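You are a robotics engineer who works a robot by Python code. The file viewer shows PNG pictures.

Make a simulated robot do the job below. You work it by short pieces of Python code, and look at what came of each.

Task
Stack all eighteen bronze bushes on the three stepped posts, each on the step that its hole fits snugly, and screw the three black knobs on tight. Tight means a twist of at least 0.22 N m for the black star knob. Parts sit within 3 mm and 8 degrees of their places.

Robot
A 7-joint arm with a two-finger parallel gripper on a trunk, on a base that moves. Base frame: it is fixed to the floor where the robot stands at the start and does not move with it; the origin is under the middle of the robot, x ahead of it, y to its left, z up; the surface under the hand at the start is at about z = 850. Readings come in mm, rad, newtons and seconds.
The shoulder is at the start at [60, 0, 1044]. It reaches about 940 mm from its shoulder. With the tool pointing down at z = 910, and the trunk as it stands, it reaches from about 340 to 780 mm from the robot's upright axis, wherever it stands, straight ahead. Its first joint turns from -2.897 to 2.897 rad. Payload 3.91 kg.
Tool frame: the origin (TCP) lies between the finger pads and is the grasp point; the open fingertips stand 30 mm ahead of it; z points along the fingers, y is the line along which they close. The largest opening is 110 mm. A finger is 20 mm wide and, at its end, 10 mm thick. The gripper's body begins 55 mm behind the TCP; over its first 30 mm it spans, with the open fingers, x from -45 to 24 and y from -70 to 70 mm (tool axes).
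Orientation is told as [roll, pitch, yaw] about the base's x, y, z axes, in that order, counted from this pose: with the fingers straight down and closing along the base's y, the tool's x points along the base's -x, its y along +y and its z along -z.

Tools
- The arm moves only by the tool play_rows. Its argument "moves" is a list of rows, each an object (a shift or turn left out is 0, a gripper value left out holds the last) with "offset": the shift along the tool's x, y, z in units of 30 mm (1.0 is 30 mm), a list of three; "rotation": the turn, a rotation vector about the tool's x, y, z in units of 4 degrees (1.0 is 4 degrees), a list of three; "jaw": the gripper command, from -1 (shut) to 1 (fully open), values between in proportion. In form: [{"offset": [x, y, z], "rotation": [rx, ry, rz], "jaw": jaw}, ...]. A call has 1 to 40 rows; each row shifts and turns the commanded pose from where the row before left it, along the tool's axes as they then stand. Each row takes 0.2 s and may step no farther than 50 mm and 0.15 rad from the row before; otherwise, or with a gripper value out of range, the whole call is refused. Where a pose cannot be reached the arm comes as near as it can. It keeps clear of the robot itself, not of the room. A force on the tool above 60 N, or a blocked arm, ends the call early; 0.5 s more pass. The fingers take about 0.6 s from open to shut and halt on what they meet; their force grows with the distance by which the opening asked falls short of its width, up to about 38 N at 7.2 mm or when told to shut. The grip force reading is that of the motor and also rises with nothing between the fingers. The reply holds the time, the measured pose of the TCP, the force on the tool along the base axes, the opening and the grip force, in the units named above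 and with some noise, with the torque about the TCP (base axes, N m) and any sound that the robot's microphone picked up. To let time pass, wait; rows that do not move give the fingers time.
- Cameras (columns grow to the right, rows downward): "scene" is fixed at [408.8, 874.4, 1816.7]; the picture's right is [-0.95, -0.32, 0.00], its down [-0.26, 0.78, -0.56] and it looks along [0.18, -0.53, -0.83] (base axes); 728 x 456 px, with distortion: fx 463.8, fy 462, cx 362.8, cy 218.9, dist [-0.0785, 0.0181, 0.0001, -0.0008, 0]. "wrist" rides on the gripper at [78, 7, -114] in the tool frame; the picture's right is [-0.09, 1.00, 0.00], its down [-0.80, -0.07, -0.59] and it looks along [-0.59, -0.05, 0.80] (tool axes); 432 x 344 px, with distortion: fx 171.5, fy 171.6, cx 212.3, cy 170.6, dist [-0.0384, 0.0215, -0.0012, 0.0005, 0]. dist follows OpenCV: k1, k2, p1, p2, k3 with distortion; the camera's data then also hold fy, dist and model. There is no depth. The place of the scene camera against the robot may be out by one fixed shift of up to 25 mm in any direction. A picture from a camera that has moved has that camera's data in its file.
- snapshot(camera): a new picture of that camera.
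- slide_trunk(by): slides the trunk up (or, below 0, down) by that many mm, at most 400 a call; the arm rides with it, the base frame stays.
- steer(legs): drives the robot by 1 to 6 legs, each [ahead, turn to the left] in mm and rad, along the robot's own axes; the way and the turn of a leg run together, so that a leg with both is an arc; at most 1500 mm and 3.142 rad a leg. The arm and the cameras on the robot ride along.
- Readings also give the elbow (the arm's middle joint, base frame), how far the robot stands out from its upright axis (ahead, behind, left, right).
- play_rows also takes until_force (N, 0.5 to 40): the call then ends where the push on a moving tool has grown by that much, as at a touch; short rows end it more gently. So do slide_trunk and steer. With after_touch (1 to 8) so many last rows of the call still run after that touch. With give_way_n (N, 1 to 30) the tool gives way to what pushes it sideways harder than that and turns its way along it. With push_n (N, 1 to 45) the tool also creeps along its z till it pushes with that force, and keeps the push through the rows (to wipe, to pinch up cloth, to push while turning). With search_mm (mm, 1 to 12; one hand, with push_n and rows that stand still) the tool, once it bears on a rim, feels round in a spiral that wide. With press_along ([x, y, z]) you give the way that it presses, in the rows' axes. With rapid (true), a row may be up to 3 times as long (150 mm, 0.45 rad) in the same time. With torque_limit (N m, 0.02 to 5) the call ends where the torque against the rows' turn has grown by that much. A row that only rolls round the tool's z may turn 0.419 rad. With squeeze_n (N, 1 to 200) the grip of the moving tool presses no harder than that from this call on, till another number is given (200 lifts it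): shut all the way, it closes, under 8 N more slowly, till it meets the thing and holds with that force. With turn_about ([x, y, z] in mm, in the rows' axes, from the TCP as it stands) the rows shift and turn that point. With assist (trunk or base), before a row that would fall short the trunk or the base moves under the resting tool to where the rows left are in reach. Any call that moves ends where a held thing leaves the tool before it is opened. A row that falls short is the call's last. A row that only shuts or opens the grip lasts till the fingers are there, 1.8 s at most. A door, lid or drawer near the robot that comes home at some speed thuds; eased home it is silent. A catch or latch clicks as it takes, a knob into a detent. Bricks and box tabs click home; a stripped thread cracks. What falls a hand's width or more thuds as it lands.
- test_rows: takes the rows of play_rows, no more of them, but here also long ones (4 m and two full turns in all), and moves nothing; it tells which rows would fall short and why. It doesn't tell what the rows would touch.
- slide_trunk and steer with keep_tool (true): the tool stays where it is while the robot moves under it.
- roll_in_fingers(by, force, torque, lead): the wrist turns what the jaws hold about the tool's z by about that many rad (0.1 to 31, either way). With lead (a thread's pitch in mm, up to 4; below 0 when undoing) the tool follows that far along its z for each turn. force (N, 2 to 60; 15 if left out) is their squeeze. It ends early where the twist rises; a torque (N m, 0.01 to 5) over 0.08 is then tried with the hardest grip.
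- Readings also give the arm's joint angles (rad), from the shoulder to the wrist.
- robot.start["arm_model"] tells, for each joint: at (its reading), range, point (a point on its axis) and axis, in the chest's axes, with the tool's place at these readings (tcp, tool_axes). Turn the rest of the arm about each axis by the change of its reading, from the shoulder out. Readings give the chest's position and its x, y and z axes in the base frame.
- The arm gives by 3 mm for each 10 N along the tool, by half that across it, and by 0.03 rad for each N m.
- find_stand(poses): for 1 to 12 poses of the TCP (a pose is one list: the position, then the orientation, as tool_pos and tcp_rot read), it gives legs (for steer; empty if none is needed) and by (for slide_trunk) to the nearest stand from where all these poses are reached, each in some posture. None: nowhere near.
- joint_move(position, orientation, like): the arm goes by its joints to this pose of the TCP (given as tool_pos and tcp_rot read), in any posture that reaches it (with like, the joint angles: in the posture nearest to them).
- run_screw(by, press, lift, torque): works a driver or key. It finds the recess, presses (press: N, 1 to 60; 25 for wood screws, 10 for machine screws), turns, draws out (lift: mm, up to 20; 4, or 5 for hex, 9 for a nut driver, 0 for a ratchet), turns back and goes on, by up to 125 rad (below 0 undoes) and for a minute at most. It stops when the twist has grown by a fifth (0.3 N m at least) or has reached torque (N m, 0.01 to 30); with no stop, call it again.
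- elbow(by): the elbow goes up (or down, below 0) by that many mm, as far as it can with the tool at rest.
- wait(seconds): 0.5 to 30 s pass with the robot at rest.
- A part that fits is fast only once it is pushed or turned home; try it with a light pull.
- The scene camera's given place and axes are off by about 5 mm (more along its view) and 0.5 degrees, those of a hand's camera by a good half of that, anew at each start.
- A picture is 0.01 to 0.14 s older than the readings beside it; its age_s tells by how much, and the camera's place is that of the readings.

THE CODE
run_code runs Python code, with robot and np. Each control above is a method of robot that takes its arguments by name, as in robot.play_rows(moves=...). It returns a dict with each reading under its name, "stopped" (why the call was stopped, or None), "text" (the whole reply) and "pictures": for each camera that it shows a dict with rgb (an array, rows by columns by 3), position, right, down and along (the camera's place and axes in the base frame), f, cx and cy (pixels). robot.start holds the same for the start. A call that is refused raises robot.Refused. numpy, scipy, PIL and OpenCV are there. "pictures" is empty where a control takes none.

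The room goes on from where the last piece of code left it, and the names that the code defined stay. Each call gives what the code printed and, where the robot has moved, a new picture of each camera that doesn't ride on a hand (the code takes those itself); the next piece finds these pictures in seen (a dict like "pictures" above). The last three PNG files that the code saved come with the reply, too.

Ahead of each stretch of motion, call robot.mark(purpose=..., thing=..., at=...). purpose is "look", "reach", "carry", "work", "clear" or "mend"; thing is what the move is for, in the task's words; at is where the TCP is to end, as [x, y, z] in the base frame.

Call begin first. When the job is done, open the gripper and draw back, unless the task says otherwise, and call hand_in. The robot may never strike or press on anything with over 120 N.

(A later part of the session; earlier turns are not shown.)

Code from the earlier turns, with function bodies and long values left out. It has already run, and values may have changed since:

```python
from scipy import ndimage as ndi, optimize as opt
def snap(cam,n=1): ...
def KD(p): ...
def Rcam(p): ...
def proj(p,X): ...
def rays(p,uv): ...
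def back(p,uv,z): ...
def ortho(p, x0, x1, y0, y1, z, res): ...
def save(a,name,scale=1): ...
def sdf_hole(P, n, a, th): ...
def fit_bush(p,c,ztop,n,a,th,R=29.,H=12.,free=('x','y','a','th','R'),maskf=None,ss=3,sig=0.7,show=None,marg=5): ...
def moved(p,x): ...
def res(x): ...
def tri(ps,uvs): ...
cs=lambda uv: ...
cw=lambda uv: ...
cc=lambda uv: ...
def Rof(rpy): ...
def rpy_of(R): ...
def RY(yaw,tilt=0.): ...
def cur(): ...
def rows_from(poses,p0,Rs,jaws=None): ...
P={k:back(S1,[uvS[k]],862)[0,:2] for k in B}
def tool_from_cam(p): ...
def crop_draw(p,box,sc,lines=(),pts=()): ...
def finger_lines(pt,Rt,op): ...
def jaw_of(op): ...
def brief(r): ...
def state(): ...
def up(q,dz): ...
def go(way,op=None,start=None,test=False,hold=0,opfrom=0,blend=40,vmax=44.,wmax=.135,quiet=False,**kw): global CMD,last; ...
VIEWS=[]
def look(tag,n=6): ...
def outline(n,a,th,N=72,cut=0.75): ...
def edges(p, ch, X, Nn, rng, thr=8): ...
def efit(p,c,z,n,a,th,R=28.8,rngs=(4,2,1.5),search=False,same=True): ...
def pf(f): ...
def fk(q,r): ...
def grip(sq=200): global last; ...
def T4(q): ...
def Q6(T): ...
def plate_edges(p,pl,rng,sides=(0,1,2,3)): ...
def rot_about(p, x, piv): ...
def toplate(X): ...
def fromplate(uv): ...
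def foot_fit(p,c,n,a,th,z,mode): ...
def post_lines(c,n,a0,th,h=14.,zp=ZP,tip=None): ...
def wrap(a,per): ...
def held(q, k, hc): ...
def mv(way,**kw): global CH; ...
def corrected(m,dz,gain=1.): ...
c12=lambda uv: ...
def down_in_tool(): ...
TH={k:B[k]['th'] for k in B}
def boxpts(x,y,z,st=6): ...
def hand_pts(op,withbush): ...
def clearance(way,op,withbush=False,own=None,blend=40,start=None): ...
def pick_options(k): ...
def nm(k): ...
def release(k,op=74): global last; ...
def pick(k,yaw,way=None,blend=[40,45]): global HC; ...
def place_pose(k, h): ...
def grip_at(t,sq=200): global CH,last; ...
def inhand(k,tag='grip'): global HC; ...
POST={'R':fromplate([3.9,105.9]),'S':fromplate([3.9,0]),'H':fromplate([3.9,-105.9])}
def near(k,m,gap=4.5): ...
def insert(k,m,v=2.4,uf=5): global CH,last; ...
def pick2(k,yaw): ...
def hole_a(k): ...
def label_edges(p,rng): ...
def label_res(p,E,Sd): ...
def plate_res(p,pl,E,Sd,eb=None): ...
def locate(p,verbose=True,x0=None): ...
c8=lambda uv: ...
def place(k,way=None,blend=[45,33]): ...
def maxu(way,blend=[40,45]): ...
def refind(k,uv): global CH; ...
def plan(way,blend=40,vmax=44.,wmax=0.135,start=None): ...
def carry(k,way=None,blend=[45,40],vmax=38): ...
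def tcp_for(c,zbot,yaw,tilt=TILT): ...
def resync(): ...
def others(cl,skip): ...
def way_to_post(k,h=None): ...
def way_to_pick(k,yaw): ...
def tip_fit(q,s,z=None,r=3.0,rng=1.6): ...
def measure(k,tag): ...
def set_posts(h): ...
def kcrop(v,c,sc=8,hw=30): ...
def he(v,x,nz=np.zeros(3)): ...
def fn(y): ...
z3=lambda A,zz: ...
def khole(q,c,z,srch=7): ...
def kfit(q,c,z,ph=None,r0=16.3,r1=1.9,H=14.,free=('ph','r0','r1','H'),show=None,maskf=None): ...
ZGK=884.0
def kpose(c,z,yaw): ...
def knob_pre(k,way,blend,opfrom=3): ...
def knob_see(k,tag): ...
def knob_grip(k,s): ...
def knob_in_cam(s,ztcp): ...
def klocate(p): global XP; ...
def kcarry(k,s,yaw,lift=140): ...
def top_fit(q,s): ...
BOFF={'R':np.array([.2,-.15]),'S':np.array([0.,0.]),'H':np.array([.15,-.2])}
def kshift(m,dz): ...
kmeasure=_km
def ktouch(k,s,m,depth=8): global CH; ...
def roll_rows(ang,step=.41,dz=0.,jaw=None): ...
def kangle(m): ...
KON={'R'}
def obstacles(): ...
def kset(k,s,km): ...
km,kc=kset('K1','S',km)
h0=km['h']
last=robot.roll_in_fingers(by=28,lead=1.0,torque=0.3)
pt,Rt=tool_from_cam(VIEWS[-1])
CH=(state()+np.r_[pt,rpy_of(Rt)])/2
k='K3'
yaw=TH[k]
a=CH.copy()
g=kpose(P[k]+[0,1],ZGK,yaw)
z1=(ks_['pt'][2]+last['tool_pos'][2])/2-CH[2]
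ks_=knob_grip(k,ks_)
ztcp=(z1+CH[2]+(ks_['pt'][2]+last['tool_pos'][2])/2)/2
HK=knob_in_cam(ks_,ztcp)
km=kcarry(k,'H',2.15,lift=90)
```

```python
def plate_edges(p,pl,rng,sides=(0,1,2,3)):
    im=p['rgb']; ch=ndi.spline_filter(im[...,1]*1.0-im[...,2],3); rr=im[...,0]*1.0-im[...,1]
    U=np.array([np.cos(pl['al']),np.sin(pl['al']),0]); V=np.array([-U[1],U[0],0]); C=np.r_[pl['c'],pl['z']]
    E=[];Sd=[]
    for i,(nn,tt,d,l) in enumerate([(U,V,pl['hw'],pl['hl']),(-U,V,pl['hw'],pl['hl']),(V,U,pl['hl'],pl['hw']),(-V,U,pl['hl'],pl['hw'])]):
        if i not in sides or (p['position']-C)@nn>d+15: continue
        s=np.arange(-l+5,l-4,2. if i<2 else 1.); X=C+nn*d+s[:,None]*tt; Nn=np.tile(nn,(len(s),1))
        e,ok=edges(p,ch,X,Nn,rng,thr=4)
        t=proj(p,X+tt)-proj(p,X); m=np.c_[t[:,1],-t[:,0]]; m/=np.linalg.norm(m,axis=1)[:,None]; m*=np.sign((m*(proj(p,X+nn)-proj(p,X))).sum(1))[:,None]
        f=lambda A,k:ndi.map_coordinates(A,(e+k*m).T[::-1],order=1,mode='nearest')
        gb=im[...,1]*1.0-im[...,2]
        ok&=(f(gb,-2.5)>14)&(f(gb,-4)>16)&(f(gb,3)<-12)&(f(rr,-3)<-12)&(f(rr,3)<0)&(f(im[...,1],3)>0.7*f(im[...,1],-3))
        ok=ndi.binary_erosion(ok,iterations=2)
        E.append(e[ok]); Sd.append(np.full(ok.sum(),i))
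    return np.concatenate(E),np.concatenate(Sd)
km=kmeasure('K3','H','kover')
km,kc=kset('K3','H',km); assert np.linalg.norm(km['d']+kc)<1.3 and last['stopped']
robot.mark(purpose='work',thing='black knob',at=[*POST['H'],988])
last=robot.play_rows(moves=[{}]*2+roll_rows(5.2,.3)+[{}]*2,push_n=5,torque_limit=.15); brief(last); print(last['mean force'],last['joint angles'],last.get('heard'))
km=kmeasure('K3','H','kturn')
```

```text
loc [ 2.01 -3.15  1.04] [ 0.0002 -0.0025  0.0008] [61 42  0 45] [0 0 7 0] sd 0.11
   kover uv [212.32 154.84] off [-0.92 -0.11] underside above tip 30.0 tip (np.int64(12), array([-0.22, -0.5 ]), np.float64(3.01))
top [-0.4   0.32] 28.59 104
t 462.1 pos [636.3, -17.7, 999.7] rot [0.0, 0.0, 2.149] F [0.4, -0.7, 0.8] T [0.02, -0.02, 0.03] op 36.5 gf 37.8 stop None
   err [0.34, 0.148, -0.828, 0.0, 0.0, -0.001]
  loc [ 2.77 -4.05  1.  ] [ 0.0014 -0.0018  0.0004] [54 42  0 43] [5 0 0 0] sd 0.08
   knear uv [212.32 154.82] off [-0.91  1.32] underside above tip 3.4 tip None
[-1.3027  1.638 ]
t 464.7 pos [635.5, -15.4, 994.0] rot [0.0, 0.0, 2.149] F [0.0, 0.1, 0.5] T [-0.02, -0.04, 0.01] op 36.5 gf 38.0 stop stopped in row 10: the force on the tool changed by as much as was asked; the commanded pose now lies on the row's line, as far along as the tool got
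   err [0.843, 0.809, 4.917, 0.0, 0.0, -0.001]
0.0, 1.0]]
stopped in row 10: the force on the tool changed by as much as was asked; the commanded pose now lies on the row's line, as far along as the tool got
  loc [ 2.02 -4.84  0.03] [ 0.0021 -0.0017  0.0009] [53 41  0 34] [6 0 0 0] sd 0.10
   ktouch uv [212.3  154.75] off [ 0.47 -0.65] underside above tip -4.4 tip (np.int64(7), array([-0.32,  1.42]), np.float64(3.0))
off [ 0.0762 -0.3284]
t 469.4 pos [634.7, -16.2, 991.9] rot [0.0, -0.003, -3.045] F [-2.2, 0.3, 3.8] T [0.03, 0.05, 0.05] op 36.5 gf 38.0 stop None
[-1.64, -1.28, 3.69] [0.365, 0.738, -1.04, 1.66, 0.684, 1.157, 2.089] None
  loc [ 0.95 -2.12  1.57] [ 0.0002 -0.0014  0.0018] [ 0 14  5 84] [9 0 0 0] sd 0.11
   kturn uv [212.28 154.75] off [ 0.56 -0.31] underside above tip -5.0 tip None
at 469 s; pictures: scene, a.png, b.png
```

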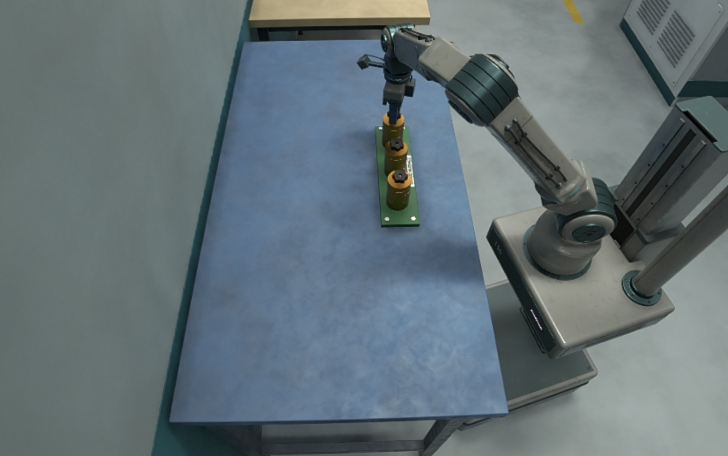

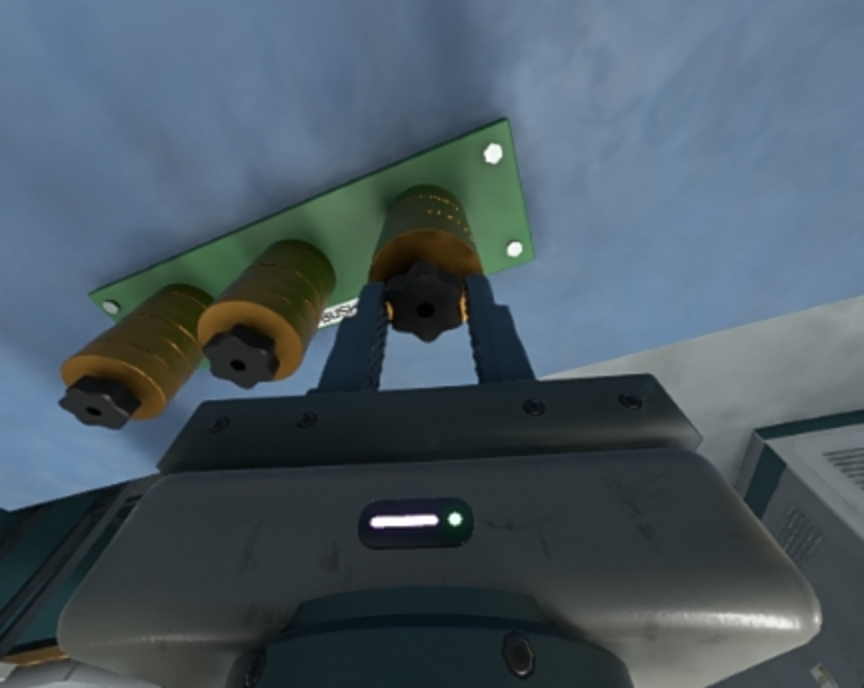

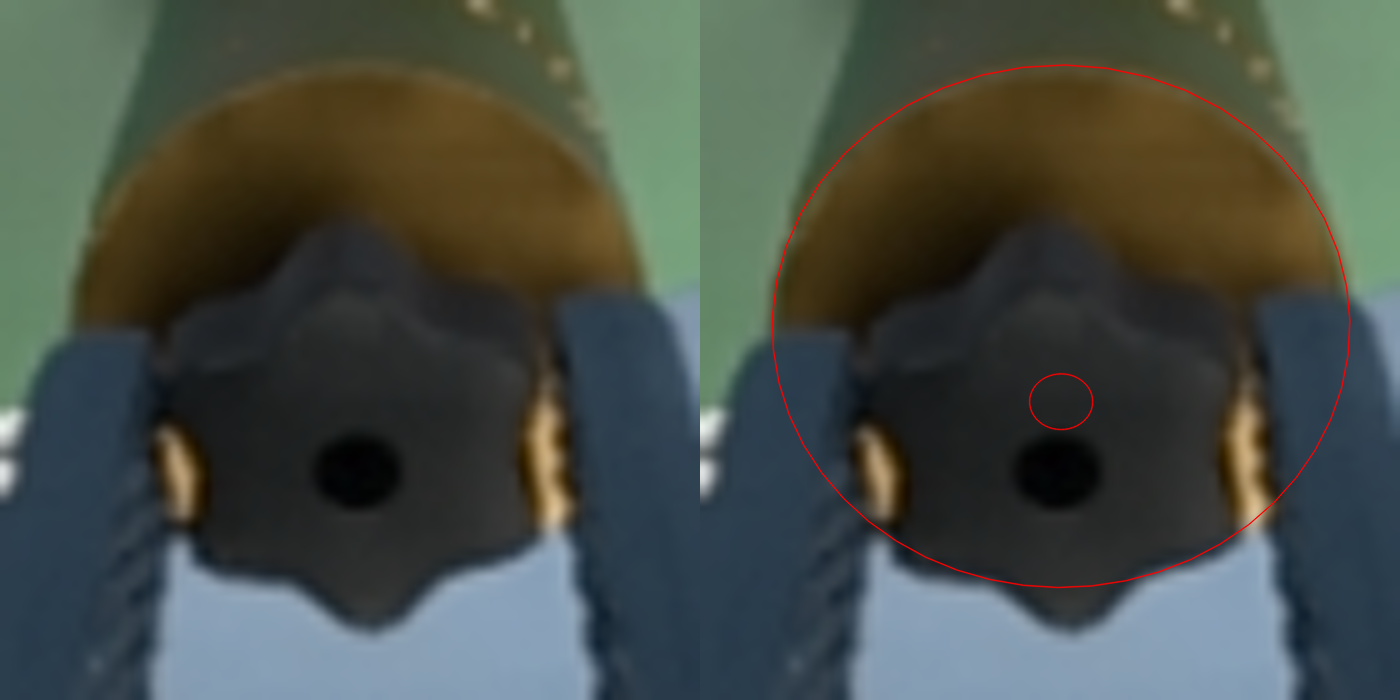

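```python
h0=km['h']
last=robot.play_rows(moves=[dict(offset=[0,0,-1.0/30])]*3+[{}]*2); brief(last); print(last['mean force'])
km=kmeasure('K3','H','kpull'); assert km['h']<h0+1 and last['mean force'][2]<-1.0
last=robot.roll_in_fingers(by=28,lead=1.0,torque=0.3); print(last['text'])
km=kmeasure('K3','H','kroll')
```

```text
t 470.5 pos [634.7, -16.2, 991.9] rot [-0.002, -0.003, -3.045] F [-5.1, -0.5, -2.0] T [0.06, 0.01, 0.04] op 36.5 gf 38.1 stop None
[-5.31, -0.64, -2.31]
  loc [ 2.47 -1.79  1.45] [-0.0017 -0.0017 -0.0013] [ 0 13  5 84] [10  0  0  0] sd 0.12
   kpull uv [212.3  154.73] off [ 0.4 -0.7] underside above tip -4.5 tip (np.int64(5), array([-0.87, -1.  ]), np.float64(3.0))
time: 526.8
tool_pos: [636.6, -17.5, 987.1]
tcp_rot: [0.0, 0.0, -0.856]
contact_force: [0.1, -0.2, 0.1]
mean force: [0.37, -0.13, 0.01]
ft_torque: [0.03, 0.0, -0.02]
opening: 56.0
gripper_force: 0.0
joint angles: [0.766, 0.534, -0.4, 1.663, 0.239, 0.993, 0.237]
elbow: [374.0, 158.2, 1355.7]
trunk travel left (down, up): [-488.0, 122.0]
robot x, y, heading: [106.1, 166.0, 0.629]
stands out: [377.0, 259.0, 258.0, 513.0]
chest position: [107.9, 166.3, 1043.7]
chest axes: [[0.8086, 0.5884, 0.0], [-0.5884, 0.8086, 0.0001], [0.0001, -0.0001, 1.0]]
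fingers rolled: 20.804
strokes: 9
stopped: the twist at the wrist rose to the torque asked for
  loc [ 1.38 -1.18 -0.23] [ 0.0006 -0.0021 -0.0001] [38 48  0  0] [21  0  0 22] sd 0.11
   kroll uv [212.34 155.84] off [-0.57  0.67] underside above tip -10.9 tip None
at 527 s; pictures: scene, a.png, b.png
```

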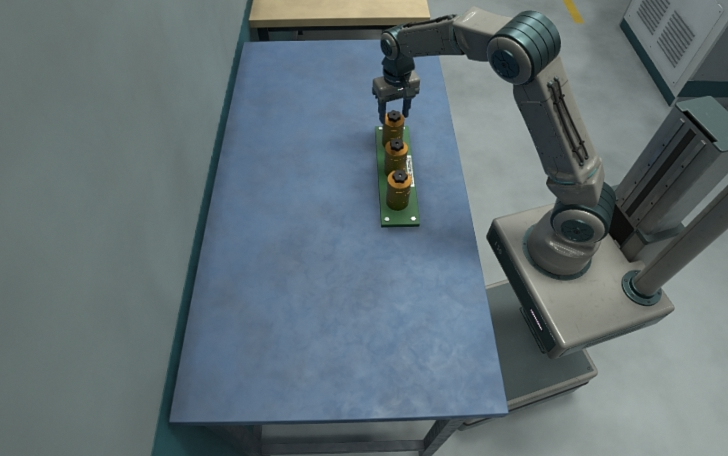

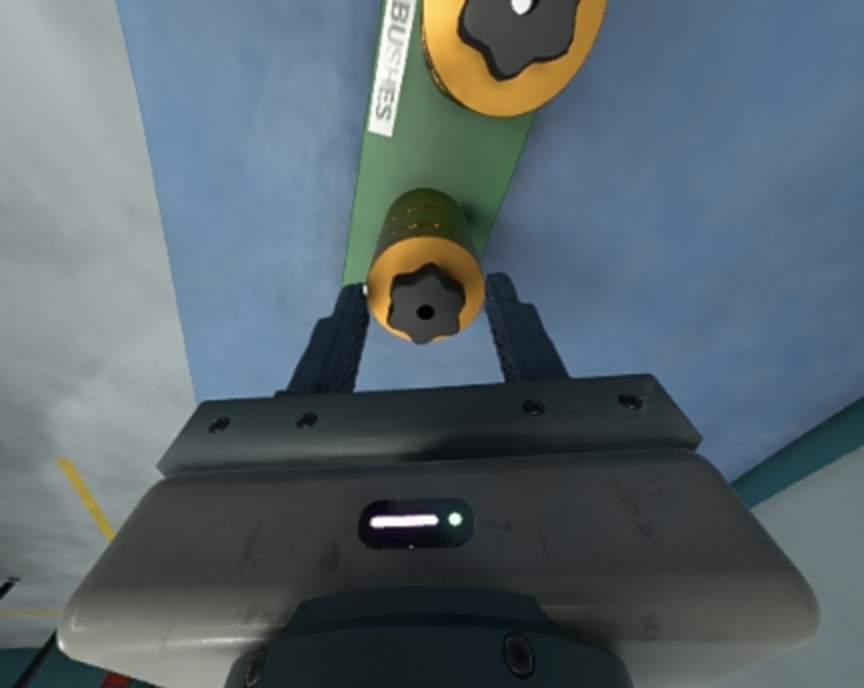

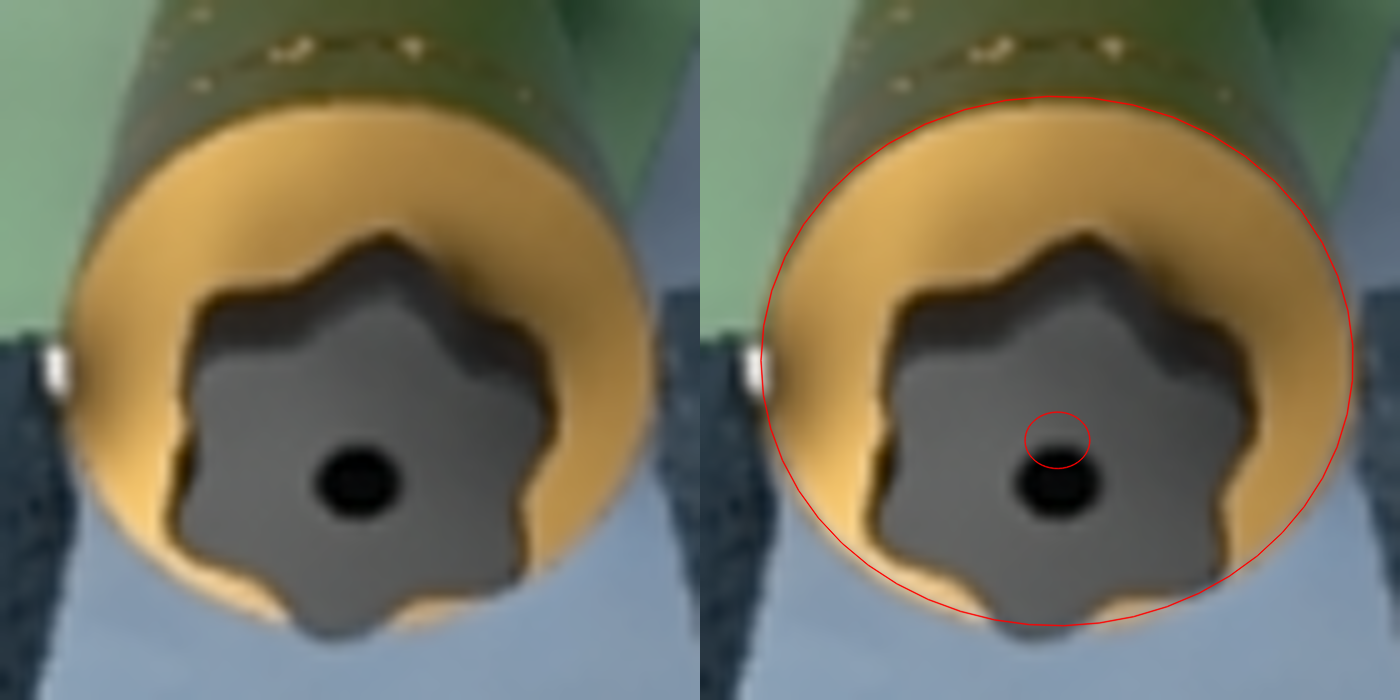

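```python
pt,Rt=tool_from_cam(VIEWS[-1]); CH=(state()+np.r_[pt,rpy_of(Rt)])/2; KON.add('H')
a=up(CH,75); e=np.array([535,20,1130,0,0,-0.2])
print(clearance([a,e],110,blend=35))
robot.mark(purpose='clear',thing='black knob',at=e[:3].tolist())
mv([a,e],op=110,blend=35)
p=look('final'); save(p['rgb'],'a.png',3)
S=snap('scene',8); save(S['rgb'][100:235,360:430],'b.png',8)
```

```text
{'Hpost': 26.7, 'Spost': 60.9, 'Rpost': 158.7}
t 529.1 pos [533.3, 21.3, 1129.2] rot [-0.003, 0.002, -0.203] F [1.3, -1.2, -0.5] T [-0.03, 0.02, -0.02] op 109.9 gf 0.1 stop None
   err [-1.7, 1.3, -0.8, -0.003, 0.002, -0.003]
at 529 s; pictures: scene, a.png, b.png
```

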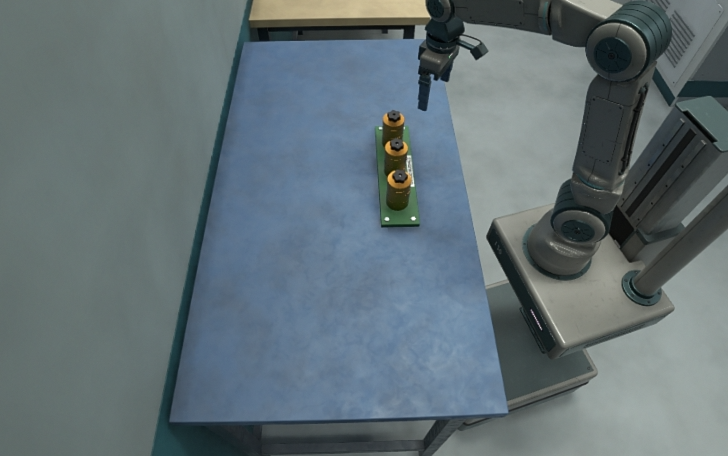

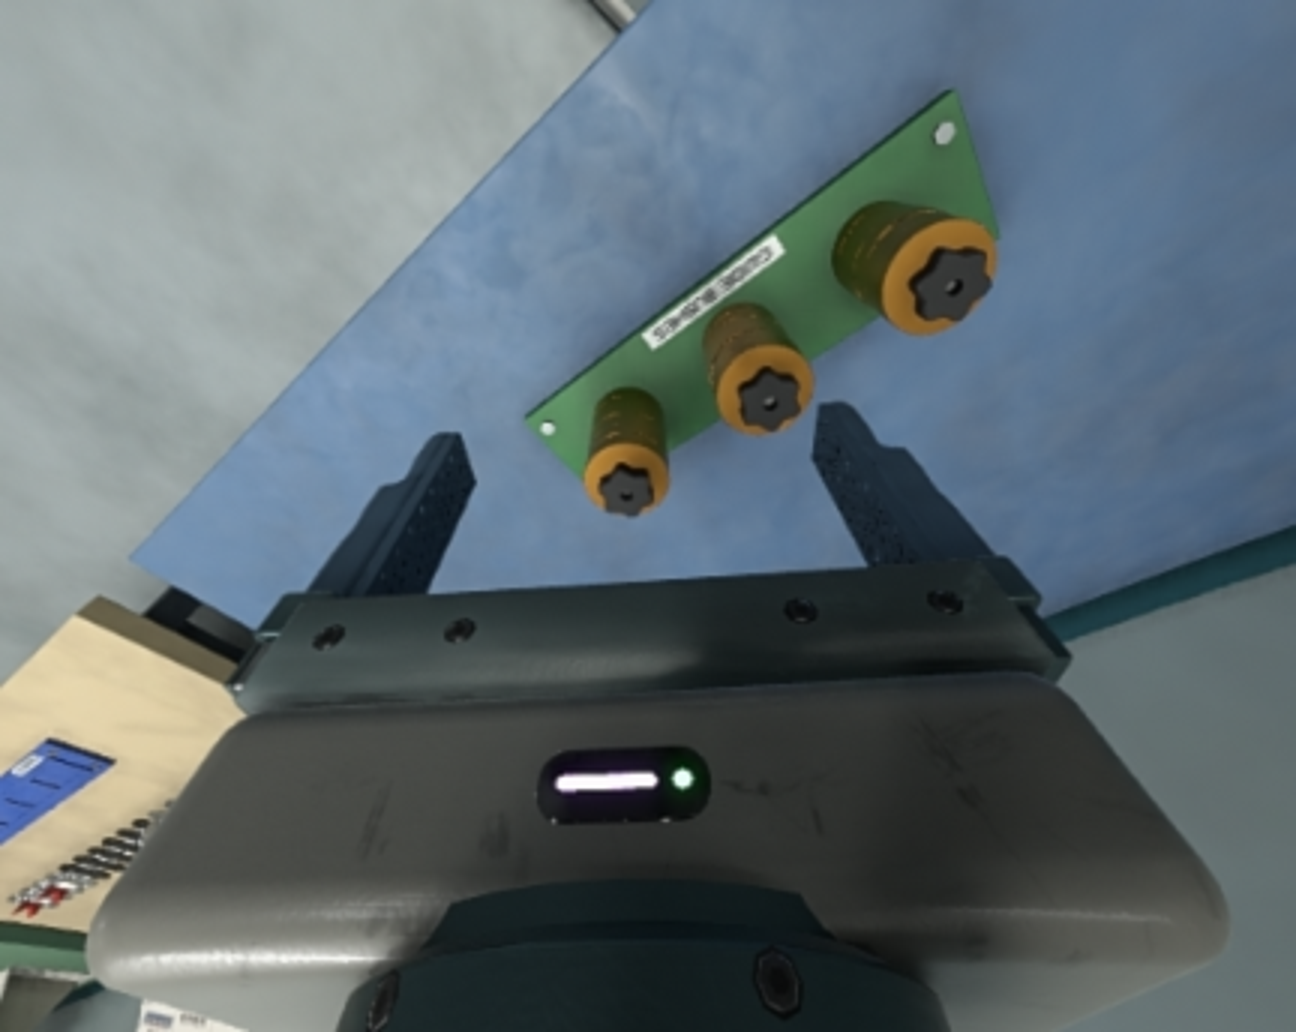

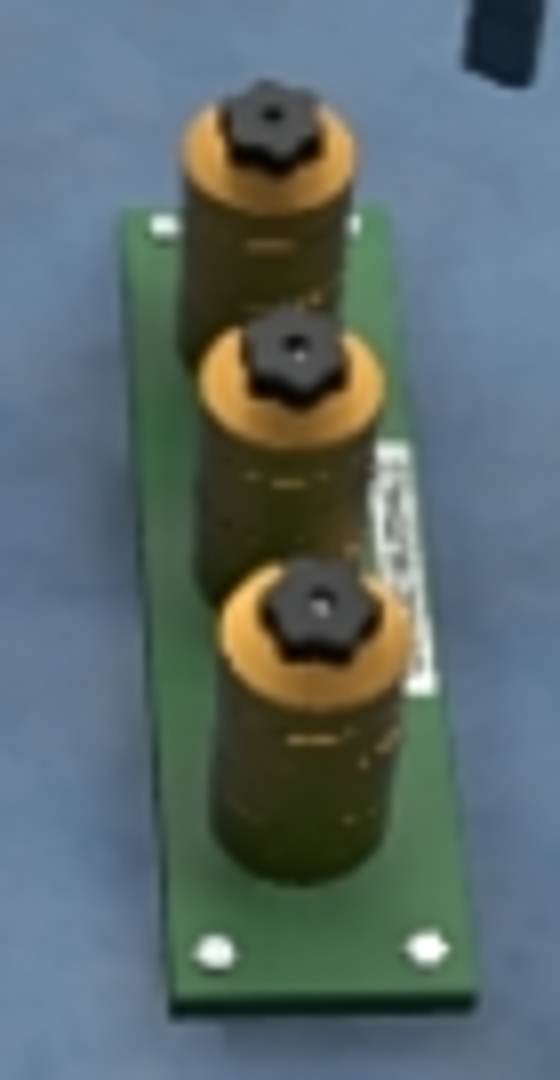

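Request:
hand_in()

```text
Handed in.
```

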